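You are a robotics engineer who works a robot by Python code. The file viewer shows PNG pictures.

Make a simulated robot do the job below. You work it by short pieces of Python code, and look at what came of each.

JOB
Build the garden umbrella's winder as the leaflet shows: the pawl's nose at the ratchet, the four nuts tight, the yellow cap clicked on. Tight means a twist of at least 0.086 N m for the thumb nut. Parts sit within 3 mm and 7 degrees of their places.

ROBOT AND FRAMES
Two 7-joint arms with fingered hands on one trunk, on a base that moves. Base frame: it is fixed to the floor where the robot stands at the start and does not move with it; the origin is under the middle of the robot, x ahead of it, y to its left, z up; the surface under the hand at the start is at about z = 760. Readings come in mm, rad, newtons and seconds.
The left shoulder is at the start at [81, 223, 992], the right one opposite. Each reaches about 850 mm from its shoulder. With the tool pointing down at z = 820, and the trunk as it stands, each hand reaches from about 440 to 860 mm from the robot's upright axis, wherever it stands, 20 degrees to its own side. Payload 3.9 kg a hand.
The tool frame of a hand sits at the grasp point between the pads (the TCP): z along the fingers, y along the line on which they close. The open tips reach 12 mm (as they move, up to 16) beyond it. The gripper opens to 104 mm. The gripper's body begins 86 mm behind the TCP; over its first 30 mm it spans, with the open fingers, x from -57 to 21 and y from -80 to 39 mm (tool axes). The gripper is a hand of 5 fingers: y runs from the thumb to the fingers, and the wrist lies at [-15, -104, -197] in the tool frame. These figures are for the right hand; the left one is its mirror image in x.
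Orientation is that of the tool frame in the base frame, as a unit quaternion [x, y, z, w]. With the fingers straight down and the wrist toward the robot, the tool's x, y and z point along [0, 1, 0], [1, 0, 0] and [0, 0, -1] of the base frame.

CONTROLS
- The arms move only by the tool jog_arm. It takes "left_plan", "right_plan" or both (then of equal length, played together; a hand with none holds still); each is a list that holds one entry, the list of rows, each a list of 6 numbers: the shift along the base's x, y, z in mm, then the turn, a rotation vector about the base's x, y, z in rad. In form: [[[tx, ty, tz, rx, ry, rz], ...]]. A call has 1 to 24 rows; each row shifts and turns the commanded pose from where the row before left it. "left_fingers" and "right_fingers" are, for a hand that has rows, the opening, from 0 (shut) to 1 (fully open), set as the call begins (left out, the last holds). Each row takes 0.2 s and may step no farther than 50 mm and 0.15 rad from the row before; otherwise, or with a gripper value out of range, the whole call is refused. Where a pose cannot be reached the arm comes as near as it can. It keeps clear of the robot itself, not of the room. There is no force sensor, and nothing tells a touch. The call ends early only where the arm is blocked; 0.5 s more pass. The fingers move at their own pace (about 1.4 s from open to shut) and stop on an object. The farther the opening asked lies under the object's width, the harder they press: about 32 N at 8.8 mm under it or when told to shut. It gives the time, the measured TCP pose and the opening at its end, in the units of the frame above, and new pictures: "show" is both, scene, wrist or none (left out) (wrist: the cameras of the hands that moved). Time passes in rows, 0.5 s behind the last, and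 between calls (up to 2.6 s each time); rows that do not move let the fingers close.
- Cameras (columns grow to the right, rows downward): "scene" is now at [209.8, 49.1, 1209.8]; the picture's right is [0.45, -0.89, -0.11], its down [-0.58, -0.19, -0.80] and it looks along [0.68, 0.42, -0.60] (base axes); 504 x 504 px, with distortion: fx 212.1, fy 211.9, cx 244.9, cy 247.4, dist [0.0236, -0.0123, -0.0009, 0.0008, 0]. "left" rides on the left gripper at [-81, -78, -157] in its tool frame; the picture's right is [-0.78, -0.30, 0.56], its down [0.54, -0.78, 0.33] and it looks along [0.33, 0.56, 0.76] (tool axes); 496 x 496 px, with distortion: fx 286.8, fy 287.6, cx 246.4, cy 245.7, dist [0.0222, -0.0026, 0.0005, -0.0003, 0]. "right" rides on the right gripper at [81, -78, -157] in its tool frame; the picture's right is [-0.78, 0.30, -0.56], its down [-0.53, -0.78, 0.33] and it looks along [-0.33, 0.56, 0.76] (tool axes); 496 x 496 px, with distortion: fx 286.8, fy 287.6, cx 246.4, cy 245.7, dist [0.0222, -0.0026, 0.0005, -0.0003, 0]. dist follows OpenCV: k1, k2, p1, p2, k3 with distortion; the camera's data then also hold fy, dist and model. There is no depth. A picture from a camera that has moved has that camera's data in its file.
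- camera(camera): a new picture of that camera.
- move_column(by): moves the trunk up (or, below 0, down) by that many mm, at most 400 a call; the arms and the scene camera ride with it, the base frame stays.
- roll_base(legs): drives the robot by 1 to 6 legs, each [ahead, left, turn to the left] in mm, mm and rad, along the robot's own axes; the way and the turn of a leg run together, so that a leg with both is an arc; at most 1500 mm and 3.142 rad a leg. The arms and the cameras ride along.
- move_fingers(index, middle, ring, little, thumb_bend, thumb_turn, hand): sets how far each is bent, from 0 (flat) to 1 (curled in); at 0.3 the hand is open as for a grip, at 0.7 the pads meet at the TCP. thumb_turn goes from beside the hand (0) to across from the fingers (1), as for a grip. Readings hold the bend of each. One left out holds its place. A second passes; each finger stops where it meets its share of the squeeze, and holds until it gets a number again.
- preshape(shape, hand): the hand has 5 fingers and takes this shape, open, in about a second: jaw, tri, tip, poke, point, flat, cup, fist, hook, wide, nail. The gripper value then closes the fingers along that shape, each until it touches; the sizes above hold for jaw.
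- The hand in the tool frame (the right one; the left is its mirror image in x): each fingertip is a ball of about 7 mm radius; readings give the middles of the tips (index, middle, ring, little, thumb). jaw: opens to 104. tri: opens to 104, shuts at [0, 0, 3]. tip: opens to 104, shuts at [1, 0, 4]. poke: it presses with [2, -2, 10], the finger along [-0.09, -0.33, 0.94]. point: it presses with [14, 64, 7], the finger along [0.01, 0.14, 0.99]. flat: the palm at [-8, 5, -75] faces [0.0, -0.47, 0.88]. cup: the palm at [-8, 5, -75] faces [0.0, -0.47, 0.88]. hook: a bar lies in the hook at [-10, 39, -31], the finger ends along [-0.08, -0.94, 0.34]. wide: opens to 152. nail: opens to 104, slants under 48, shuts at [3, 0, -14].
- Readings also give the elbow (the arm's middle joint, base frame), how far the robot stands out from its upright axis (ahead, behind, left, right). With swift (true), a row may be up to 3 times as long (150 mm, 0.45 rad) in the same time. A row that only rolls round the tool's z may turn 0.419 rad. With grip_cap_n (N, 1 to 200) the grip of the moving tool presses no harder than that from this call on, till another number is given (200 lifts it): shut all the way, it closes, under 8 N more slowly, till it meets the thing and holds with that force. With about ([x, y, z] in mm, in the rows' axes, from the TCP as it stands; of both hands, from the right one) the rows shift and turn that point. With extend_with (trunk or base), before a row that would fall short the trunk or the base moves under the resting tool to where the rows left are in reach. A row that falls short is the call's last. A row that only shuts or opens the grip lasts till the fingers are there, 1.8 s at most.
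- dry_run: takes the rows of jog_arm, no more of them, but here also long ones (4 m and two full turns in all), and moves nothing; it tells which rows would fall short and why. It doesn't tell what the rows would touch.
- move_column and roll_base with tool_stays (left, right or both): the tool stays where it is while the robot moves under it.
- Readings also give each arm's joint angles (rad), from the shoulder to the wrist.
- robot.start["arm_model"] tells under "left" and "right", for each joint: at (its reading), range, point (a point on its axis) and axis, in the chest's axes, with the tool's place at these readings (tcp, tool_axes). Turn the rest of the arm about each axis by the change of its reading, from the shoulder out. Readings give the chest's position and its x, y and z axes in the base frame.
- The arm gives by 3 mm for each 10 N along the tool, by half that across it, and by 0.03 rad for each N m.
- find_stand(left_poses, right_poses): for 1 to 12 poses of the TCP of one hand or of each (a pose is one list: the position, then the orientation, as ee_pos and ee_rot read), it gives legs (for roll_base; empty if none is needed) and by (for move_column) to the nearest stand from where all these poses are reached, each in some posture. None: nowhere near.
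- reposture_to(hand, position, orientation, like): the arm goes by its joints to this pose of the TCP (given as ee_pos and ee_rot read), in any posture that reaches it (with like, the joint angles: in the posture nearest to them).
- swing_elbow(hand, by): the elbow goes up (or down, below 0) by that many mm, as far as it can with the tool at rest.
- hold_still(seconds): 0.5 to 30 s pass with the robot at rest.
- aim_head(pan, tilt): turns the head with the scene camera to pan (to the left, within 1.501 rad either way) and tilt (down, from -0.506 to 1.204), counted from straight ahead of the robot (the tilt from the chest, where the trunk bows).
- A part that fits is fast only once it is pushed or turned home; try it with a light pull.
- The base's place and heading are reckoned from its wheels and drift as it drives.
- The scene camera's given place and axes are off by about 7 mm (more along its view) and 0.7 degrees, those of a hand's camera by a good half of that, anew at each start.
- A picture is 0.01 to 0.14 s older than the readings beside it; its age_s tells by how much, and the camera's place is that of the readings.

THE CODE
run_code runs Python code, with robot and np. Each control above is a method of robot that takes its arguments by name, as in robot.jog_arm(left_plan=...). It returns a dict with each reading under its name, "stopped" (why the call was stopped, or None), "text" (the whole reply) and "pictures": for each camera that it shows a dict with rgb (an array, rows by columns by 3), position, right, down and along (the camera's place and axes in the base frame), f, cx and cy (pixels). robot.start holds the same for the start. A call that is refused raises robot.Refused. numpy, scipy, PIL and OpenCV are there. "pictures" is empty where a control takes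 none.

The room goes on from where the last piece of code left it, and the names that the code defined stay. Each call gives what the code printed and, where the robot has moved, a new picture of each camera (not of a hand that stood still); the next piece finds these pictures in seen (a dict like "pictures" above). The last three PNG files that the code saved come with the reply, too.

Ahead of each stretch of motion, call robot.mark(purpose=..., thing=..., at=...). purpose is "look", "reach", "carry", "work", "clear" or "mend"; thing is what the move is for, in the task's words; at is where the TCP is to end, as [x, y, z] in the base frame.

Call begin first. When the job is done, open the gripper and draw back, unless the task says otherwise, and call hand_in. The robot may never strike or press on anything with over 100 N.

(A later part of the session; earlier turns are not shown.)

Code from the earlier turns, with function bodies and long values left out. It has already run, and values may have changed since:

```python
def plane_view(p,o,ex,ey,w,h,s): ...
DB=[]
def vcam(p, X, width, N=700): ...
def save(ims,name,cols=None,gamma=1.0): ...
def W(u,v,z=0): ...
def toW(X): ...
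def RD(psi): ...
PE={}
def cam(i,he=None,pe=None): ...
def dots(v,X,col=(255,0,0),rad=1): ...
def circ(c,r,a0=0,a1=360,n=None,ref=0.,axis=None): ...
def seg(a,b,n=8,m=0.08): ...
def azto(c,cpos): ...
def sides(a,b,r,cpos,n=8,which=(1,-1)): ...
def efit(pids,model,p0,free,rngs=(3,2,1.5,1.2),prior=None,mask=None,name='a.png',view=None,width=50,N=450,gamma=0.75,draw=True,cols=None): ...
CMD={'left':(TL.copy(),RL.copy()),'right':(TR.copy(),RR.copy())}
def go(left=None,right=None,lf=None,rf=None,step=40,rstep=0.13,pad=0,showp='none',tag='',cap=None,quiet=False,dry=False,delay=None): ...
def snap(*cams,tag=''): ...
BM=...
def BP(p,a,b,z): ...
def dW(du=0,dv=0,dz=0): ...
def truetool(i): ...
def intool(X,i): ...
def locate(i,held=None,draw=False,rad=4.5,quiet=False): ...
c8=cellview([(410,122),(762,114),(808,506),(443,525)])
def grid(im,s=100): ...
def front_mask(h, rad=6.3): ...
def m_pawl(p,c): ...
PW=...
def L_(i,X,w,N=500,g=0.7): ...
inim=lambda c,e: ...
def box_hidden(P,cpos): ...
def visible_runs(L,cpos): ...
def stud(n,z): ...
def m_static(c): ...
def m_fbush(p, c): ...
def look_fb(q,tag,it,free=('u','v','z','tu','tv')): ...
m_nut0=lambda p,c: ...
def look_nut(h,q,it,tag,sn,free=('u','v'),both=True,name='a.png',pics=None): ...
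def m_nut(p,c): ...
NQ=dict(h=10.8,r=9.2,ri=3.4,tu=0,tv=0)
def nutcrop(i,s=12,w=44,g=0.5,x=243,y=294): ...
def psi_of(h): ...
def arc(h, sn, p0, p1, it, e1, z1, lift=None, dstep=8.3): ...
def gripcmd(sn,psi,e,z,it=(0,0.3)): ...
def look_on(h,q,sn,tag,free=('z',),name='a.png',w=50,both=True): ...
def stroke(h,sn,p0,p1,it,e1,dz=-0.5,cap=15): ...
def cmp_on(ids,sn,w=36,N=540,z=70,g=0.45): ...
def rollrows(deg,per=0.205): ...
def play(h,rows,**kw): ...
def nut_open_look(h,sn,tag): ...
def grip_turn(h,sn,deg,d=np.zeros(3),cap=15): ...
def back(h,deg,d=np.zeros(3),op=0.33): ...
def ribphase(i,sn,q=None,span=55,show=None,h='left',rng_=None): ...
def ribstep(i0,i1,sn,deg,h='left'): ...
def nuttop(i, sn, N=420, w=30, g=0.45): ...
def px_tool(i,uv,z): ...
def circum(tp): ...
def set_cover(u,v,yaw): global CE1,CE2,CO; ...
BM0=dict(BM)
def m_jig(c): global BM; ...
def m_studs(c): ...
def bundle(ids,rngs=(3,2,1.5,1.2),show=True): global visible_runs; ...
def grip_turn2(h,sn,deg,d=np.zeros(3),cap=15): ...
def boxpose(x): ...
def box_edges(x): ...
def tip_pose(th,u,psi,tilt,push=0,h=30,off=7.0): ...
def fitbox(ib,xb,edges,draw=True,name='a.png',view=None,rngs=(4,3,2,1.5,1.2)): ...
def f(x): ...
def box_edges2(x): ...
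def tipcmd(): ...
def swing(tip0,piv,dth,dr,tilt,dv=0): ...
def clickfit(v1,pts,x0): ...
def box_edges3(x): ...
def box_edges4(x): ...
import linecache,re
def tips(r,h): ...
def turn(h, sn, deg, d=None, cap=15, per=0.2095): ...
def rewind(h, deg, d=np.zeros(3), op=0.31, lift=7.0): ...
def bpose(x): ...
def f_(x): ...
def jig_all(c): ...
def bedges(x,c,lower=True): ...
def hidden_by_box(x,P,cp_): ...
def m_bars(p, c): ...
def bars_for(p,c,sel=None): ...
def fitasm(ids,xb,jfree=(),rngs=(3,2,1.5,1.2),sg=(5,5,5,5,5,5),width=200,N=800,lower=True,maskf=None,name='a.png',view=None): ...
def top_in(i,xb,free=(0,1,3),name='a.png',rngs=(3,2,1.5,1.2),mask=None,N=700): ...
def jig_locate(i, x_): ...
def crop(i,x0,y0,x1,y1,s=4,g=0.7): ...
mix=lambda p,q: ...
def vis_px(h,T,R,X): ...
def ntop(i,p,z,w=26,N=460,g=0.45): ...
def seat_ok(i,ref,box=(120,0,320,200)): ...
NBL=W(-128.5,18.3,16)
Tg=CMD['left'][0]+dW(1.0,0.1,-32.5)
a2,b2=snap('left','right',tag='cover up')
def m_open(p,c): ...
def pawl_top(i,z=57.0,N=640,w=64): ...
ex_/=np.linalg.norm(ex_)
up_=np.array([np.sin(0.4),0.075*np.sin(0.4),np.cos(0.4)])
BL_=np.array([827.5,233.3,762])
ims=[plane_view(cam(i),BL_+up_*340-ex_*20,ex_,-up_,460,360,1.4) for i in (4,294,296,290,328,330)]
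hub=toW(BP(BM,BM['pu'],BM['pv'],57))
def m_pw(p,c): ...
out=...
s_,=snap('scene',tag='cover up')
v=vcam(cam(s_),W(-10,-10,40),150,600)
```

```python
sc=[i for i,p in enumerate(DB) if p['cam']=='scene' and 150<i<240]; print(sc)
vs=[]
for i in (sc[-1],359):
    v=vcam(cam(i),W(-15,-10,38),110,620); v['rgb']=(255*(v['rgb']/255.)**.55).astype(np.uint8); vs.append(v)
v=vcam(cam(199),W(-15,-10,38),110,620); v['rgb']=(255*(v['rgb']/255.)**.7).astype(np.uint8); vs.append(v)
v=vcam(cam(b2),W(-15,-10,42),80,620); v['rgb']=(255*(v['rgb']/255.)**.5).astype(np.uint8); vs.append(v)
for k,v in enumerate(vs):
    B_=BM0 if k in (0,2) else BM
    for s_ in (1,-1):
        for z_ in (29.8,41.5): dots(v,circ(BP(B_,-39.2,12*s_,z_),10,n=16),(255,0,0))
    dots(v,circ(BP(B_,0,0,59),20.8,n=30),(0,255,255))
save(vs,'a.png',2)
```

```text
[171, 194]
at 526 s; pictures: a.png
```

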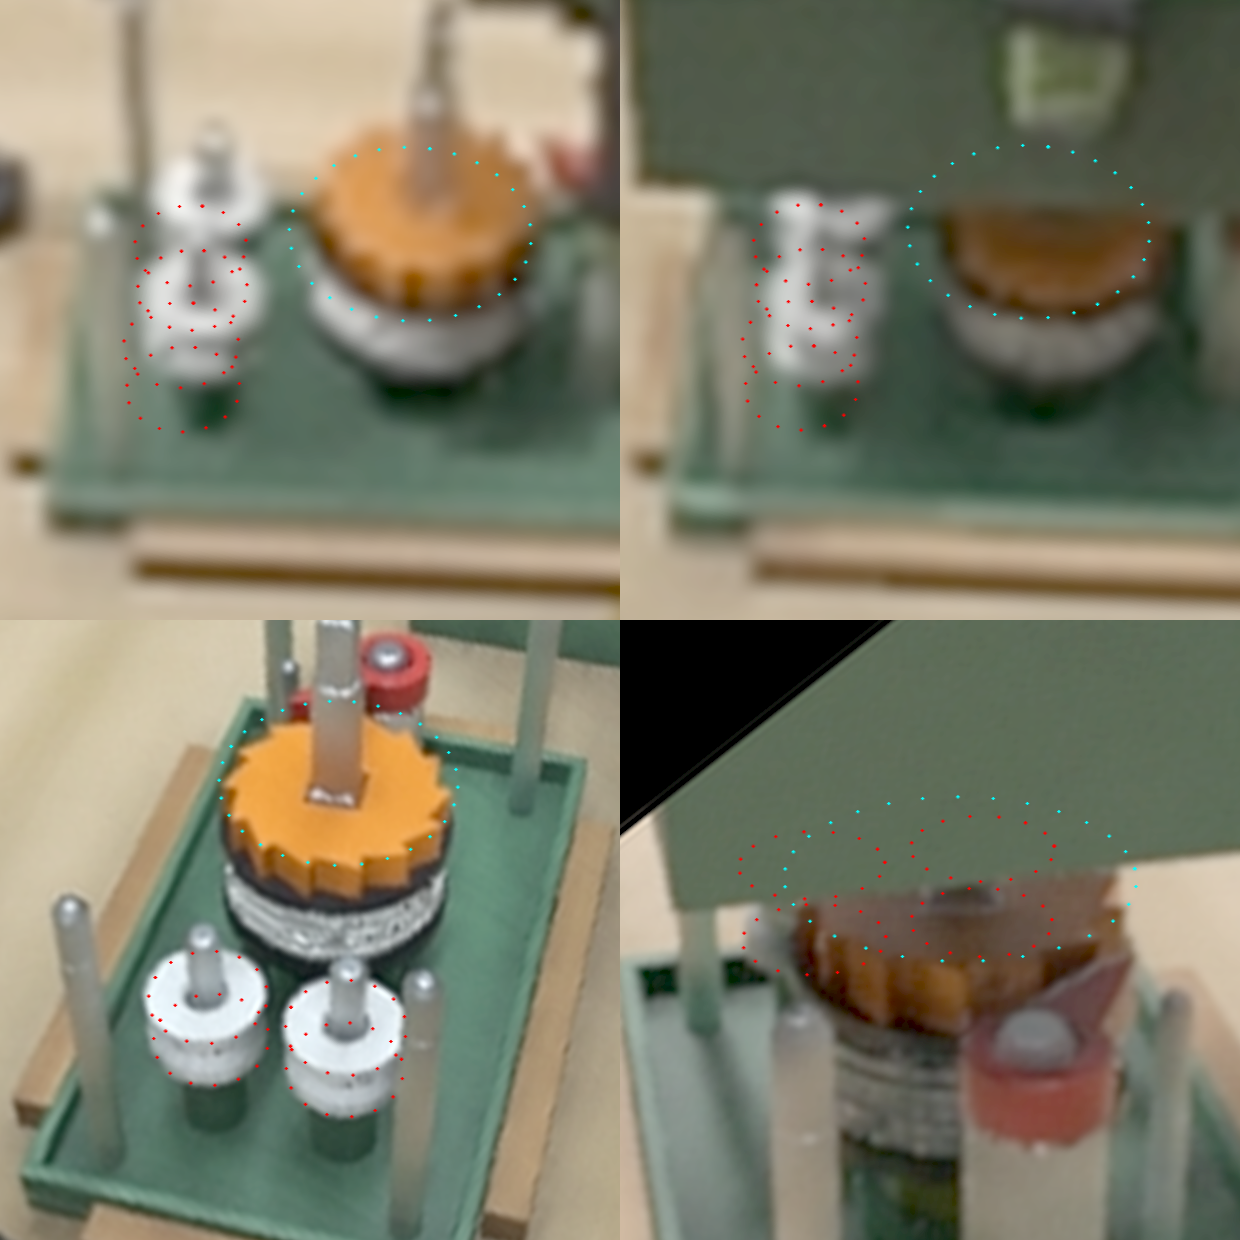

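```python
robot.mark(purpose='carry',thing='the cover',at=[float(x) for x in Tg])
r=go(left=[(Tg+dW(0,0.3,44),None)],step=7)
def look_cover(tag,lift,pics=None,N=800):
    a,b=pics or snap('left','right',tag=tag); x0_=np.array([1.9,-9.7,5+lift,0.55,0,0])
    for i in (a,b): jig_locate(i,x0_)
    x_=top_in([a,b],x0_,free=(0,1,2,3,4,5),N=N,rngs=(4,3,2,1.5,1.2)); F=bpose(x_); print('top centre',toW(F(0,0,63.9)).round(2),'bush',toW(F(0,0,70)).round(2),'rim',toW(F(0,0,15)).round(2)); return x_,a,b
x_,a,b=look_cover('',0,(353,354)); x_,a,b=look_cover('',12,(355,356)); x_,a,b=look_cover('cover coming down',43)
```

```text
left t 527.7 W [ 3.2 -9.  95.1] psi 0.5 tilt 0.5 w 76.8 q [2.286, 0.276, -1.908, 1.7, 1.333, -1.223, 1.503] stopped None
   err(meas-cmd) uvz [-0.4 -0.6 -2.4] rot mrad [-1.  8.  2.] tips [[-9.0, 42.6, 4.6], [8.7, 42.9, 3.5], [-1.6, -43.8, 3.6]]
353 [ 1.1  0.9  0.8  0.   0.1 -2.4]
354 [-0.4  0.5 -0.5 -0.3 -0.2 -1.3]
u=2.95(0.10) v=-10.36(0.13) z=5.10(0.12) yaw=0.46(0.06) ta=0.32(0.09) tb=-0.43(0.09) | med res px 0.09
top centre [  2.5  -10.7   63.99] bush [  2.46 -10.73  70.09] rim [  2.87 -10.42  15.09]
355 [ 0.9  0.5 -1.   0.3 -0.1  0. ]
356 [-0.6  0.4 -0.5 -0.2  0.1 -3.3]
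u=1.47(0.09) v=-10.47(0.14) z=15.91(0.12) yaw=0.41(0.06) ta=-0.03(0.09) tb=0.42(0.09) | med res px 0.10
top centre [  1.9  -10.44  74.81] bush [  1.95 -10.43  80.91] rim [  1.54 -10.46  25.91]
pic 360 left cover coming down
pic 361 right cover coming down
360 [ 0.3  0.5  0.3  0.1  0.1 -1.5]
361 [-0.5 -0.4  0.4 -0.6  1.4  0.9]
u=2.42(0.15) v=-9.13(0.14) z=48.77(0.19) yaw=0.68(0.08) ta=0.29(0.10) tb=0.42(0.16) | med res px 0.10
top centre [  2.86  -9.41 107.67] bush [  2.9   -9.44 113.77] rim [ 2.49 -9.17 58.77]
at 528 s; pictures: scene, left, a.png
```

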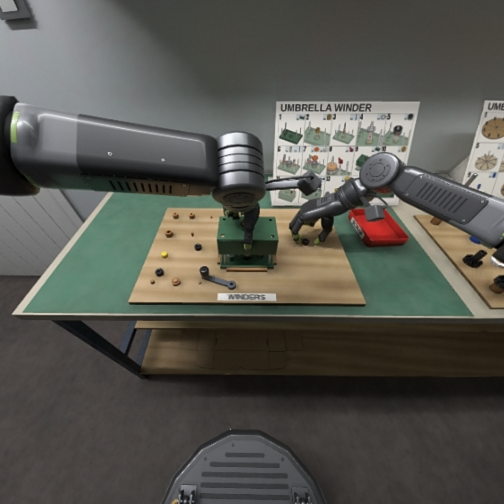

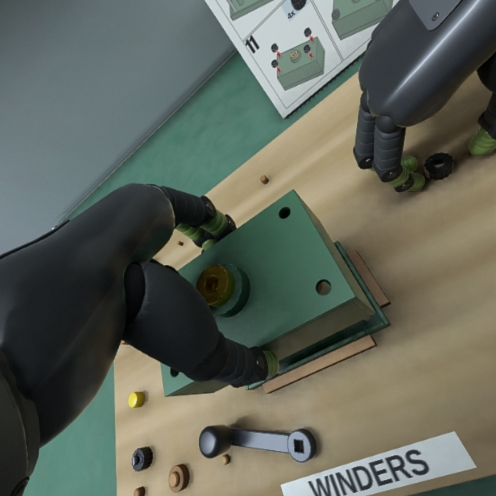

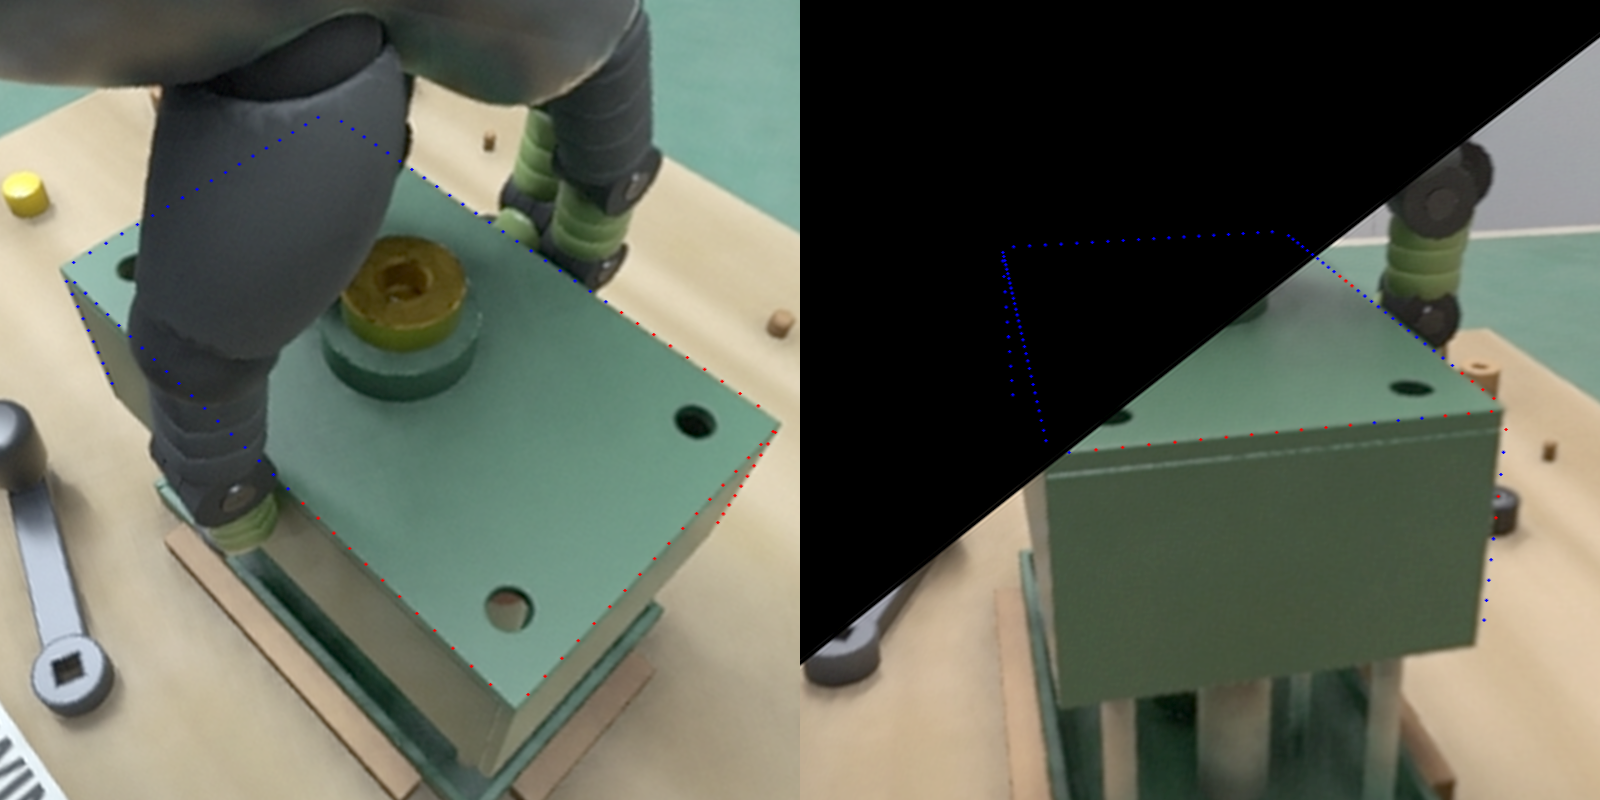

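```python
def look_cover(tag,lift,pics=None,N=700,x0_=None):
    a,b=pics or snap('left','right',tag=tag); x0_=np.array([2.2,-10,5+lift,0.5,0,0]) if x0_ is None else x0_
    jig_locate(a,np.array([2,-10,5+lift/2,0.5,0,0])); PE[b]=PE[354].copy()
    keys=['u','v','z','yaw','ta','tb']; A,B,Z=65.9,38.9,63.9
    def mdl(p,c):
        F=bpose([p[k] for k in keys])
        if c['cam']=='right': return [seg(F(A,B,Z),F(A,B,15.4),14,.06),seg(F(A,-B,55),F(A,-B,15.4),12,.06),seg(F(A,B,15.4),F(A,-B,15.4),20,.05),seg(F(A,B,Z),F(A,-20,Z),14,.05),seg(F(A,B,Z),F(25,B,Z),8,.1)]
        return [seg(F(A,B,Z),F(A,-B,Z),18,.05),seg(F(A,B,Z),F(22,B,Z),12,.06),seg(F(A,-B,Z),F(16,-B,Z),12,.06),seg(F(A,B,Z),F(A,B,16),8,.1),seg(F(-A,-B,Z),F(-A,-B,30),8,.1),seg(F(-A,-B,Z),F(-42,-B,Z),6,.1),seg(F(-A,-B,Z),F(-A,-26,Z),4,.15),circ(F(54.1,27.09,Z),4.02,n=12),circ(F(54.1,-27.09,Z),4.02,n=12)]
    q,vs=efit([a,b],mdl,dict(zip(keys,x0_)),keys,rngs=(4,3,2,1.5,1.2),mask=lambda c,e: inim(c,e),width=170,N=N,gamma=0.7,view=W(20,-10,45+lift))
    x_=np.array([q[k] for k in keys]); F=bpose(x_); print('top centre',toW(F(0,0,63.9)).round(2),'rim',toW(F(0,0,15)).round(2)); return x_,a,b
look_cover('',0,(353,354)); look_cover('',11,(355,356)); x_,a,b=look_cover('',43.5,(360,361))
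```

```text
353 [ 1.1  0.9  0.8  0.   0.1 -2.4]
u=2.91(0.16) v=-10.62(0.16) z=5.31(0.20) yaw=0.39(0.07) ta=0.15(0.11) tb=-0.33(0.17) | med res px 0.20
top centre [  2.57 -10.78  64.21] rim [  2.86 -10.65  15.31]
355 [ 0.9  0.5 -1.   0.3 -0.1  0. ]
u=1.54(0.14) v=-10.99(0.15) z=16.05(0.17) yaw=0.41(0.08) ta=-0.42(0.10) tb=0.39(0.15) | med res px 0.21
top centre [  1.94 -10.55  74.94] rim [  1.61 -10.91  26.05]
360 [ 0.3  0.5  0.3  0.1  0.1 -1.5]
u=2.34(0.16) v=-10.33(0.13) z=49.65(0.14) yaw=0.66(0.07) ta=-0.54(0.08) tb=0.64(0.16) | med res px 0.12
top centre [  2.99  -9.76 108.55] rim [  2.45 -10.23  59.65]
at 528 s; pictures: a.png
```

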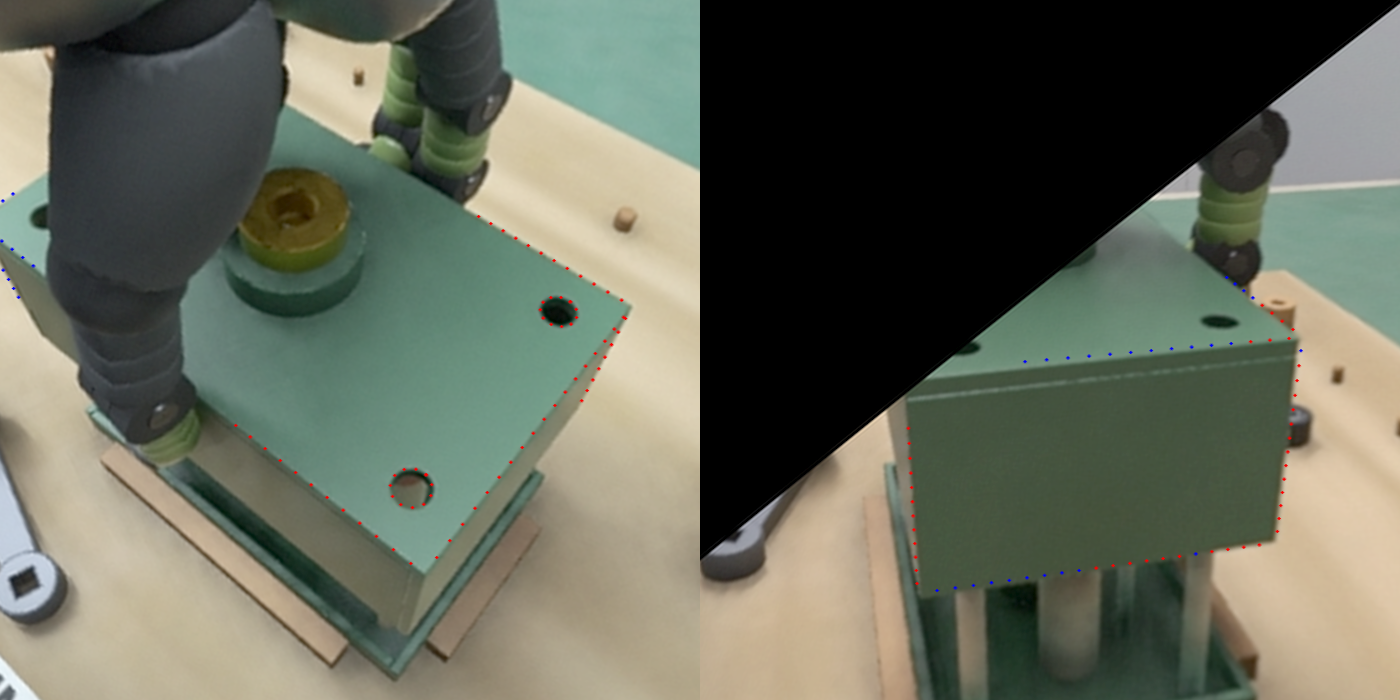

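```python
r=go(left=[(Tg+dW(-1.2,0.0,41),None),(Tg+dW(-1.2,0.0,19),None)],step=[2,3.2])
x_,a,b=look_cover('cover lower',19)
save([L_(a,W(2,-10,95),45,500),L_(355,W(2,-10,87),45,500),L_(b,W(2,-10,92),50,500)],'b.png')
```

```text
left t 530.0 W [  1.2 -10.9  71.6] psi 0.5 tilt 0.5 w 76.8 q [2.244, 0.272, -1.944, 1.717, 1.279, -1.192, 1.548] stopped None
   err(meas-cmd) uvz [-1.2 -2.2 -0.9] rot mrad [-1.  8.  2.] tips [[-9.0, 42.6, 4.6], [8.7, 42.9, 3.5], [-1.6, -43.8, 3.6]]
pic 362 left cover lower
pic 363 right cover lower
362 [ 1.2 -0.3 -0.1  0.1 -0.  -1.8]
u=0.95(0.11) v=-9.47(0.14) z=24.28(0.14) yaw=0.56(0.07) ta=0.59(0.10) tb=0.81(0.12) | med res px 0.09
top centre [  1.79 -10.07  83.17] rim [ 1.1  -9.57 34.28]
at 530 s; pictures: scene, left, a.png, b.png
```

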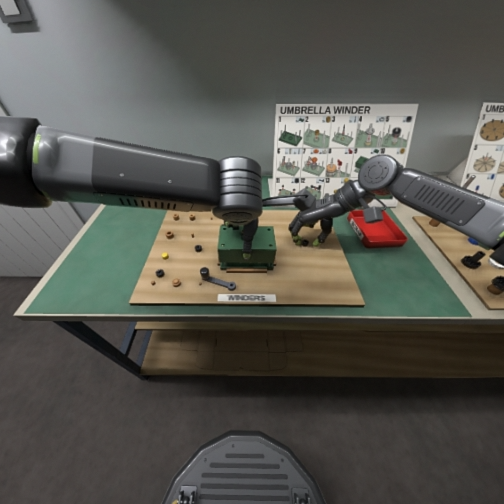

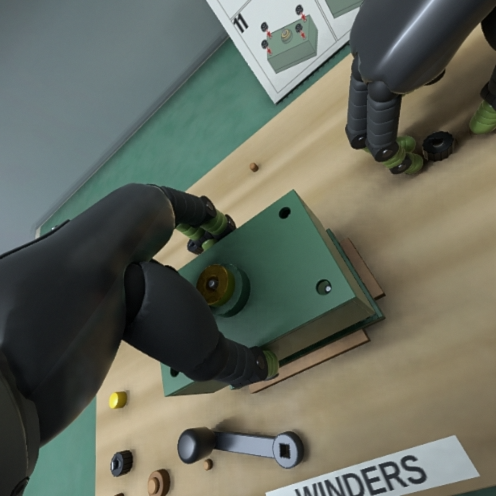

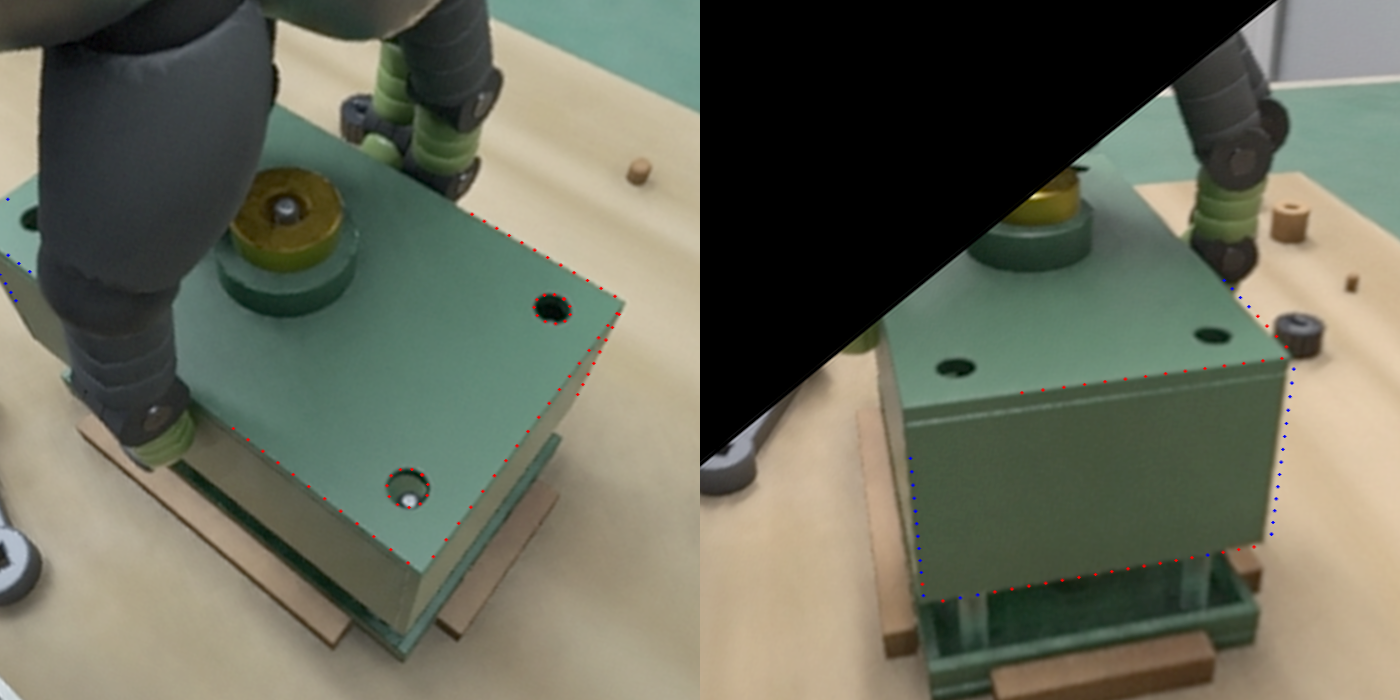

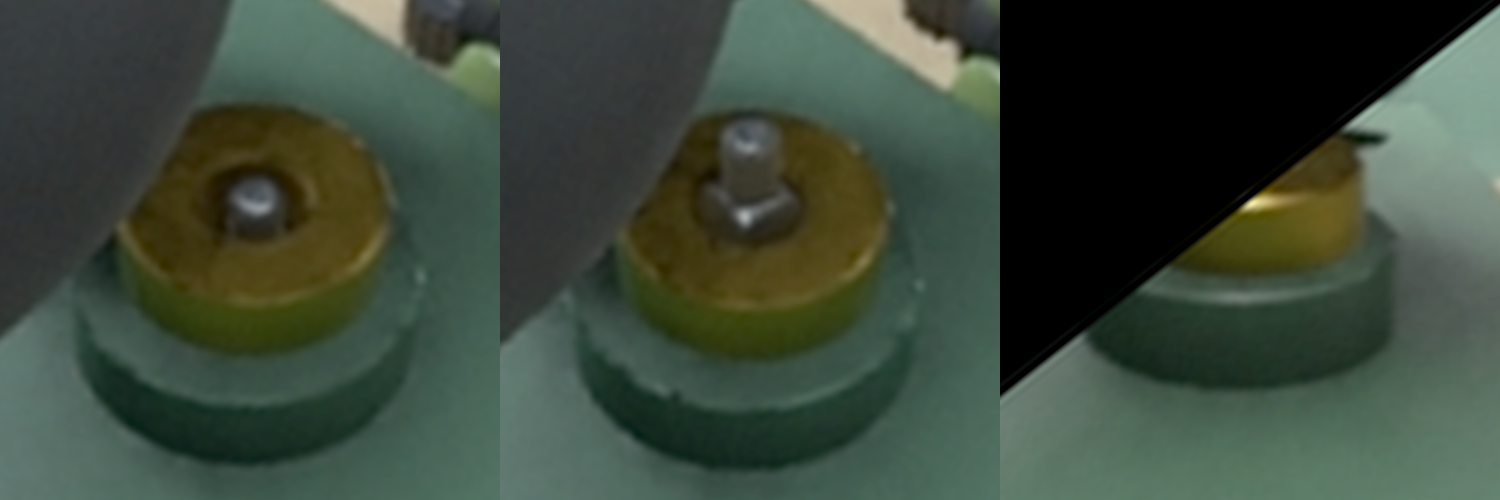

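```python
x_,a,b=look_cover('',19,(362,363),x0_=np.array([1.2,-11.4,24.3,0.4,0,0.5]))
ib=352; PEs=PE[ib].copy(); PE[ib]=PE[354].copy()
q,vs=efit([ib],lambda p,c:(lambda F:[seg(F(65.9,38.9,63.9),F(65.9,38.9,15.4),14,.06),seg(F(65.9,-38.9,55),F(65.9,-38.9,15.4),12,.06)])(bpose([1.9,p['v'],5,0.5,0,0])),{'v':-9.7},['v'],draw=False); PE[ib]=PEs
for i,lf_ in ((354,0),(356,11),(363,19.3)):
    efit([i],lambda p,c:(lambda F:[seg(F(65.9,38.9,63.9),F(65.9,38.9,15.4),14,.06),seg(F(65.9,-38.9,55),F(65.9,-38.9,15.4),12,.06)])(bpose([1.9,p['v'],5+lf_,0.5,0,0])),{'v':-11},['v'],draw=False)
```

```text
362 [ 1.2 -0.3 -0.1  0.1 -0.  -1.8]
u=0.95(0.11) v=-9.48(0.14) z=24.29(0.14) yaw=0.57(0.07) ta=0.59(0.10) tb=0.81(0.11) | med res px 0.09
top centre [  1.8  -10.07  83.18] rim [ 1.1  -9.58 34.29]
v=-9.83(0.09) | med res px 0.20
v=-11.02(0.06) | med res px 0.20
v=-11.10(0.04) | med res px 0.08
v=-11.48(0.06) | med res px 0.14
at 530 s; pictures: a.png
```

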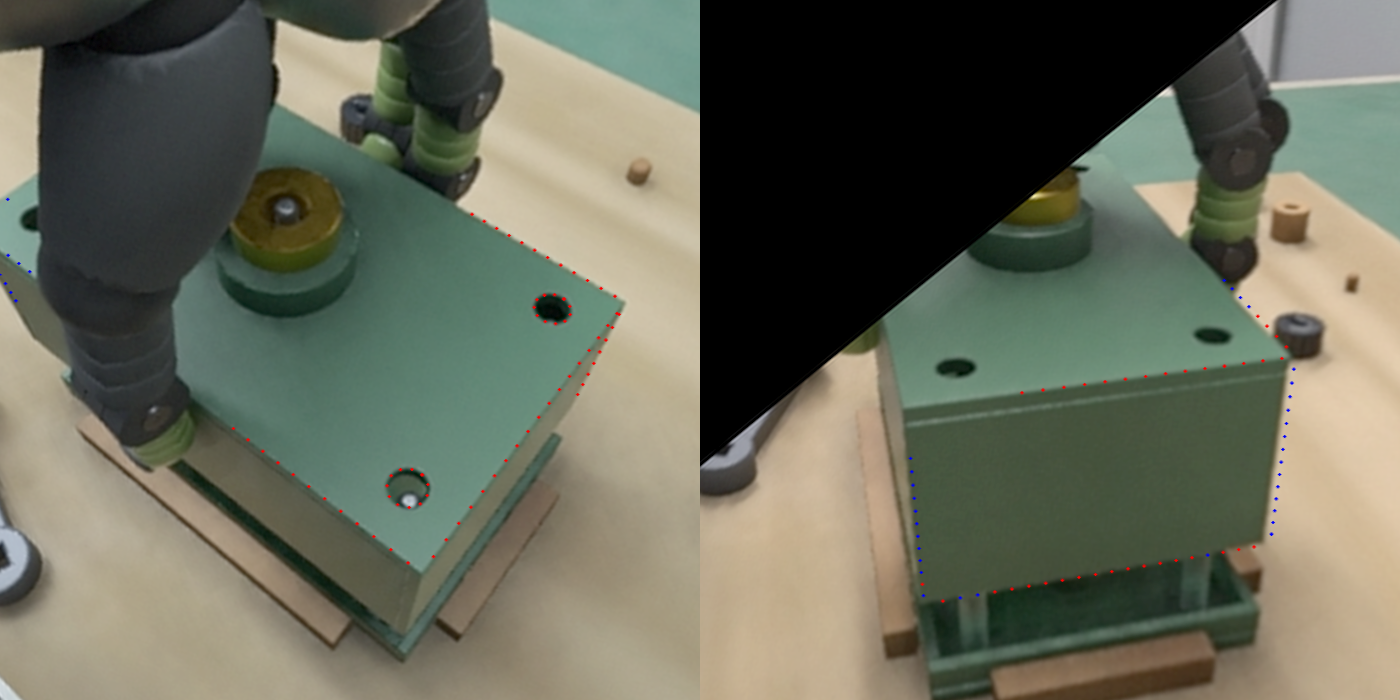

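```python
r=go(left=[(Tg+dW(-0.9,1.4,17.5),None),(Tg+dW(-0.9,1.4,7),None)],step=[1.2,2.2])
a,b=snap('left','right',tag='cover on studs'); PE[b]=PE[354].copy()
def vfit(i,lf_): 
    q,_=efit([i],lambda p,c:(lambda F:[seg(F(65.9,38.9,63.9),F(65.9,38.9,15.4),14,.06),seg(F(65.9,-38.9,55),F(65.9,-38.9,15.4),12,.06)])(bpose([1.9,p['v'],5+lf_,0.5,0,0])),{'v':-10.3},['v'],draw=False); return q['v']
vfit(b,7); save([L_(a,W(22,-10,62),150,800),L_(b,W(30,-10,50),130,800)],'a.png')
```

```text
left t 532.0 W [  1.5 -10.1  58.5] psi 0.5 tilt 0.5 w 76.2 q [2.224, 0.267, -1.953, 1.717, 1.253, -1.185, 1.564] stopped None
   err(meas-cmd) uvz [-1.2 -2.8 -2. ] rot mrad [-1.  8.  2.] tips [[-9.0, 42.6, 4.6], [8.3, 43.9, 4.4], [-0.3, -45.3, 4.6]]
pic 364 left cover on studs
pic 365 right cover on studs
v=-9.80(0.08) | med res px 0.21
at 532 s; pictures: scene, right, left, a.png
```

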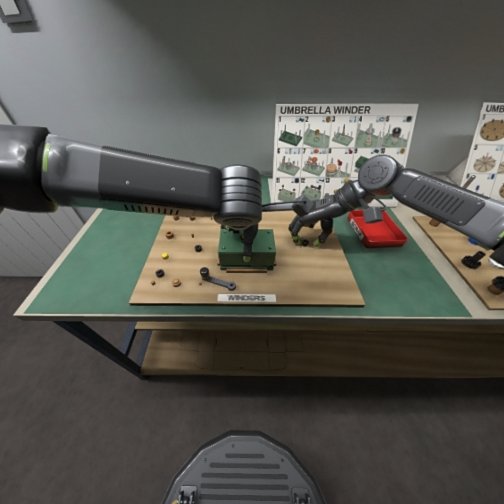

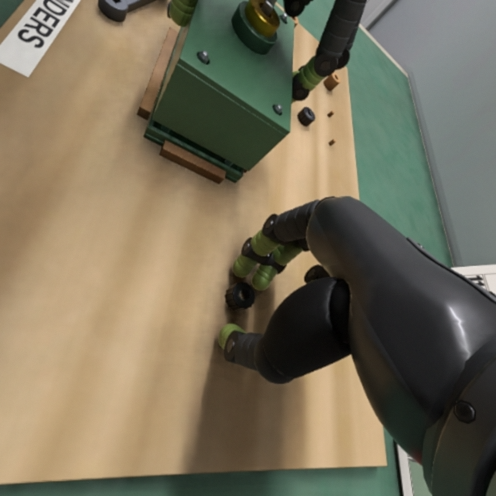

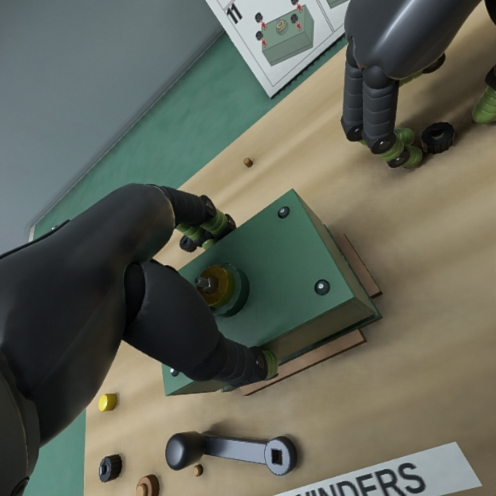

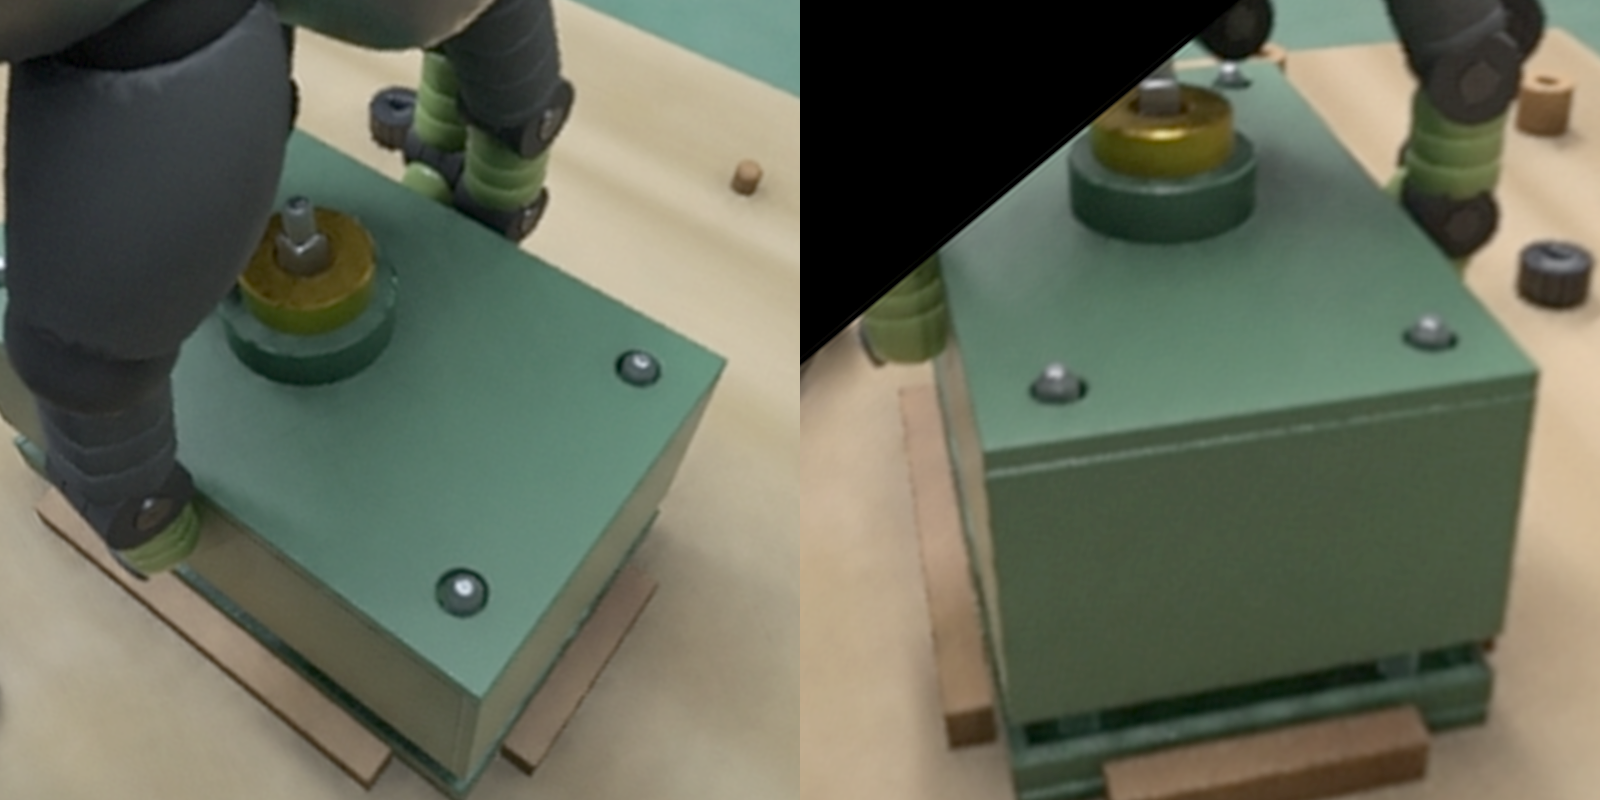

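```python
r=go(left=[(Tg+dW(-0.9,1.4,-1.0),None)],step=2.0)
robot.mark(purpose='clear',thing='the cover',at=[float(x) for x in CMD['left'][0]])
r=go(left=[],lf=0.9,pad=2)
a,b=snap('left','right',tag='cover down again'); PE[b]=PE[354].copy(); vfit(b,0)
save([L_(a,W(22,-10,62),150,800),L_(b,W(30,-10,50),130,800)],'a.png')
B0,B2=crop(352,120,0,320,200,3),crop(b,120,0,320,200,3); save([mix(B0,B2)],'c.png')
```

```text
left t 532.9 W [ 1.  -7.5 53. ] psi 0.6 tilt 0.3 w 76.1 q [2.211, 0.267, -1.958, 1.716, 1.236, -1.178, 1.573] stopped None
   err(meas-cmd) uvz [-1.7 -0.2  0.5] rot mrad [1. 4. 3.] tips [[-9.0, 42.6, 4.6], [8.2, 42.7, 3.8], [-0.3, -45.3, 4.6]]
left t 534.7 W [ 1.  -8.  52.1] psi 0.6 tilt 0.3 w 93.7 q [2.21, 0.267, -1.958, 1.717, 1.236, -1.178, 1.573] stopped None
   err(meas-cmd) uvz [-1.7 -0.7 -0.4] rot mrad [1. 4. 3.] tips [[-7.6, 54.4, 3.2], [7.7, 52.8, 3.3], [-0.2, -55.3, 3.3]]
pic 366 left cover down again
pic 367 right cover down again
v=-9.77(0.09) | med res px 0.20
at 535 s; pictures: scene, right, left, a.png, c.png
```

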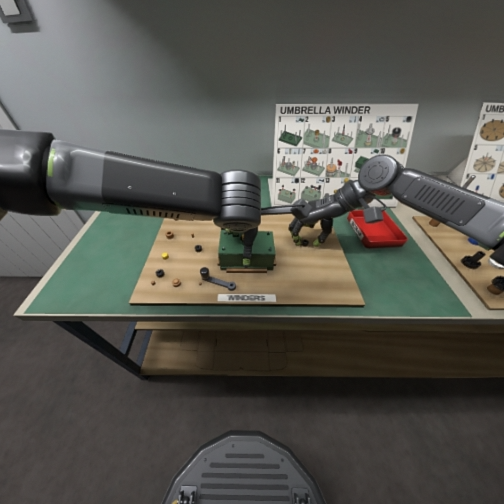

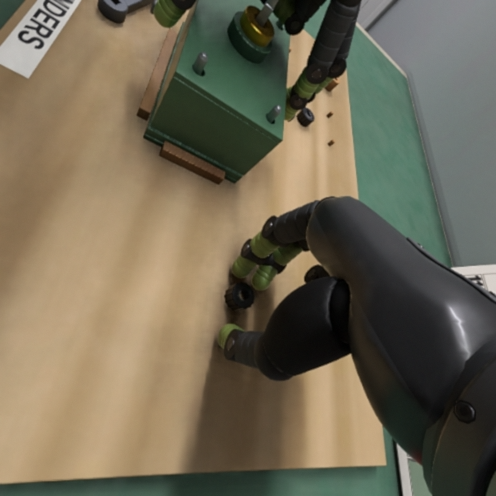

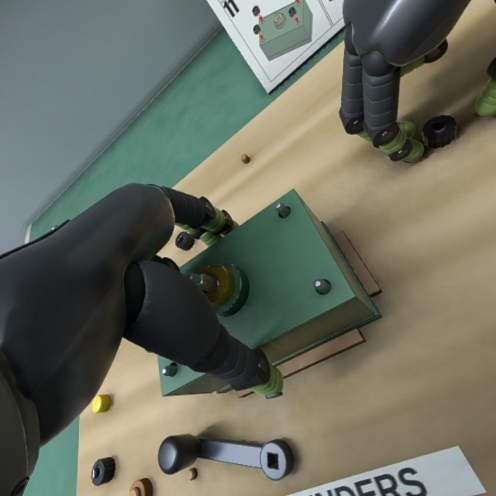

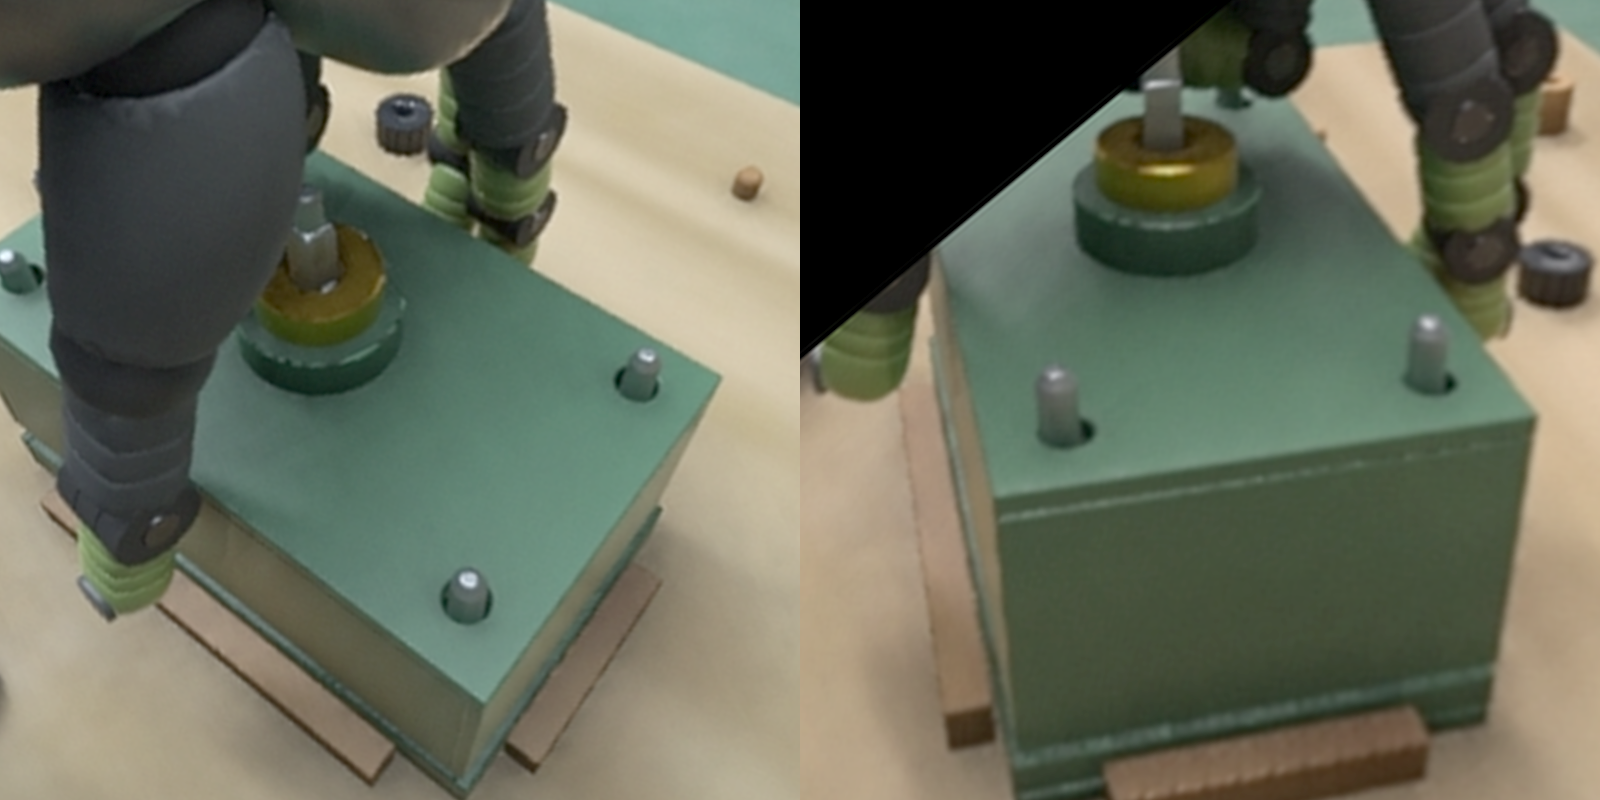

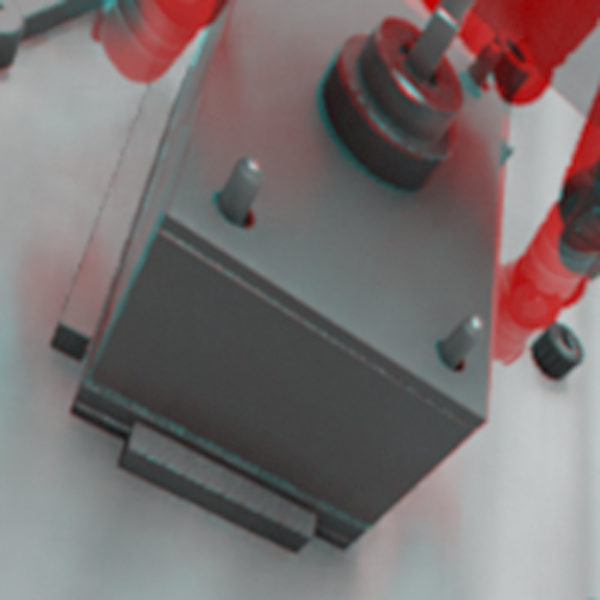

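```python
set_cover(1.2,-8.9,0.4); T0,R0=CMD['left']; p_=toW(NBL)
robot.mark(purpose='reach',thing='the first thumb nut',at=[float(x) for x in W(p_[0]+1,p_[1]+1.5,40)])
r=go(left=[(T0+dW(0,0,28),None),(W(-12,-6,114),RD(4))],step=[10,18],quiet=True)
r=go(left=[(W(-75,8,116),RD(20)),(W(p_[0]+6,p_[1]+1,88),RD(36)),(W(p_[0]+1.3,p_[1]+1.8,36),RD(40))],lf=0.33,step=[24,22,14],rstep=0.149)
a,b=snap('left','right',tag='over BL nut'); locate(a); PE[b]=PE[354].copy(); locate(b); bundle([a,b])
q,vs=efit([a],m_nut,dict(NQ,u=p_[0],v=p_[1],z=16),['u','v'],mask=front_mask('left'),rngs=(4,3,2,1.5,1.2),width=55,N=600,gamma=0.5); X=W(q['u'],q['v'],16); print(intool(X,a),toW(truetool(a)[0]))
```

```text
left t 538.8 W [-128.6   18.    34.5] psi 39.8 tilt 0.2 w 33.3 q [2.208, 0.374, -2.072, 1.66, 1.295, -1.428, 1.988] stopped None
   err(meas-cmd) uvz [-1.4 -2.1 -1.5] rot mrad [-4.  1. -4.] tips [[-8.0, 23.8, 4.2], [7.6, 24.1, 3.5], [0.6, -24.7, 3.9]]
pic 368 left over BL nut
pic 369 right over BL nut
locate 368 left [ 0.6 -0.2  0.1 -0.  -0.   0.9] n 75 score 0.55 med px 0.14
locate 369 right [-0.8  1.4 -1.  -3.9  2.   2.1] n 162 score 0.49 med px 0.16
cover [-0.58 -8.31  0.48] base [ 0.74 -9.83  0.6 ] was [ 1.2  -8.9   0.4   1.97 -9.72  0.57]
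368 [ 0.3  2.3 -1.6 -0.4 -0.2  2.2]
369 [ -0.8  -0.1   2.9 -30.7  -1.3  -4.7]
u=-128.36(0.06) v=18.51(0.06) | med res px 0.22
[-1.76249937 -1.65157329 16.9480882 ] [-130.84013521   18.67858016   32.93826197]
at 539 s; pictures: scene, left, b.png, a.png
```

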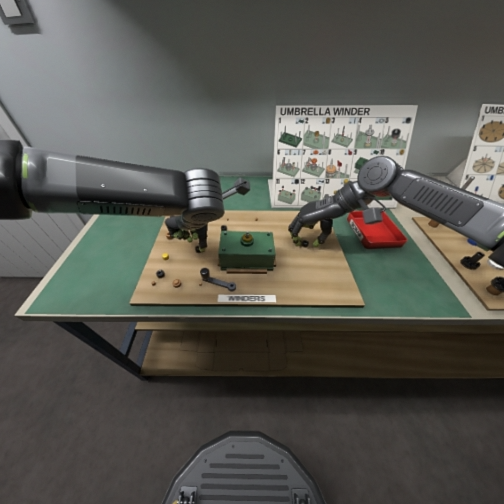

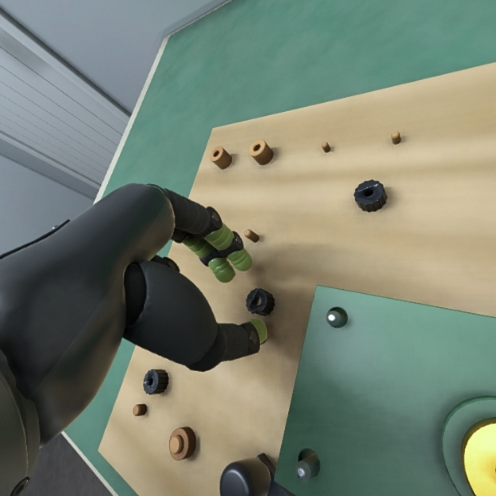

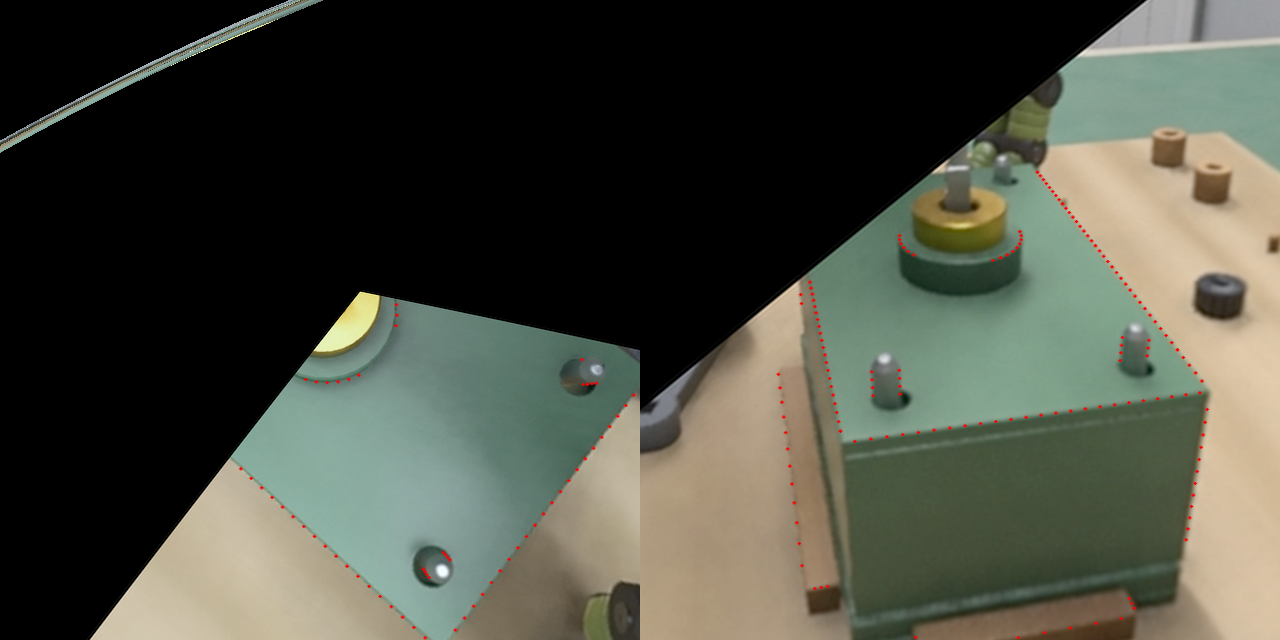

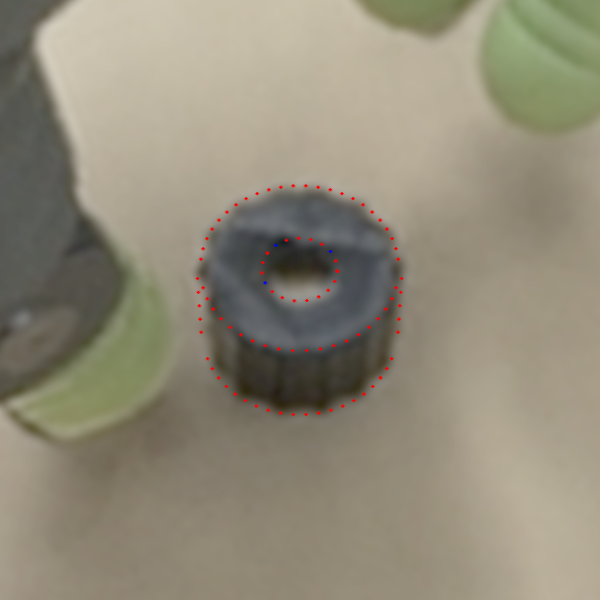

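```python
set_cover(1.2,-8.9,0.4); BM.update(u=1.97,v=-9.72,yaw=0.57); locate(a); PE[b]=PE[354].copy(); WREF=b
q,vs=efit([a],m_nut,dict(NQ,u=p_[0],v=p_[1],z=16),['u','v'],mask=front_mask('left'),rngs=(4,3,2,1.5,1.2),draw=False); X=W(q['u'],q['v'],16); T,R=truetool(a); print(intool(X,a),toW(T),toW(CMD['left'][0]))
d=X-R@np.array([0,0.3,0])-T; d[2]=0; Tg=CMD['left'][0]+d; Tg[2]=W(0,0,16.6)[2]
robot.mark(purpose='reach',thing='the first thumb nut',at=[float(x) for x in Tg])
r=go(left=[(Tg+dW(0,0,8),None),(Tg,None)],step=[6,4])
a,=snap('left',tag='BL nut between'); locate(a)
q,vs=efit([a],m_nut,dict(NQ,u=q['u'],v=q['v'],z=16),['u','v'],mask=front_mask('left'),rngs=(3,2,1.5,1.2),width=55,N=600,gamma=0.5); X=W(q['u'],q['v'],16); print(intool(X,a),toW(truetool(a)[0]))
```

```text
locate 368 left [ 0.6 -0.3  0.2 -0.   0.   0.9] n 75 score 0.55 med px 0.14
u=-126.91(0.05) v=18.51(0.05) | med res px 0.18
[-0.99793528 -0.87673169 18.67134805] [-128.30103512   18.58324443   34.66647118] [-127.2   20.1   36. ]
left t 540.1 W [-127.3   18.3   15.9] psi 39.8 tilt 0.2 w 33.3 q [2.171, 0.365, -2.082, 1.655, 1.262, -1.412, 2.012] stopped None
   err(meas-cmd) uvz [-1.7 -1.5 -0.7] rot mrad [-4.  1. -4.] tips [[-8.0, 23.8, 4.2], [7.6, 24.1, 3.5], [0.6, -24.7, 3.9]]
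pic 370 left BL nut between
locate 370 left [ 0.6 -0.6 -0.8  0.8 -0.   0.2] n 77 score 0.57 med px 0.12
u=-126.38(0.07) v=18.48(0.07) | med res px 0.25
[ 0.04349231 -0.44407238 -0.91078791] [-126.63188054   18.85067112   15.08787305]
at 540 s; pictures: scene, left, a.png
```

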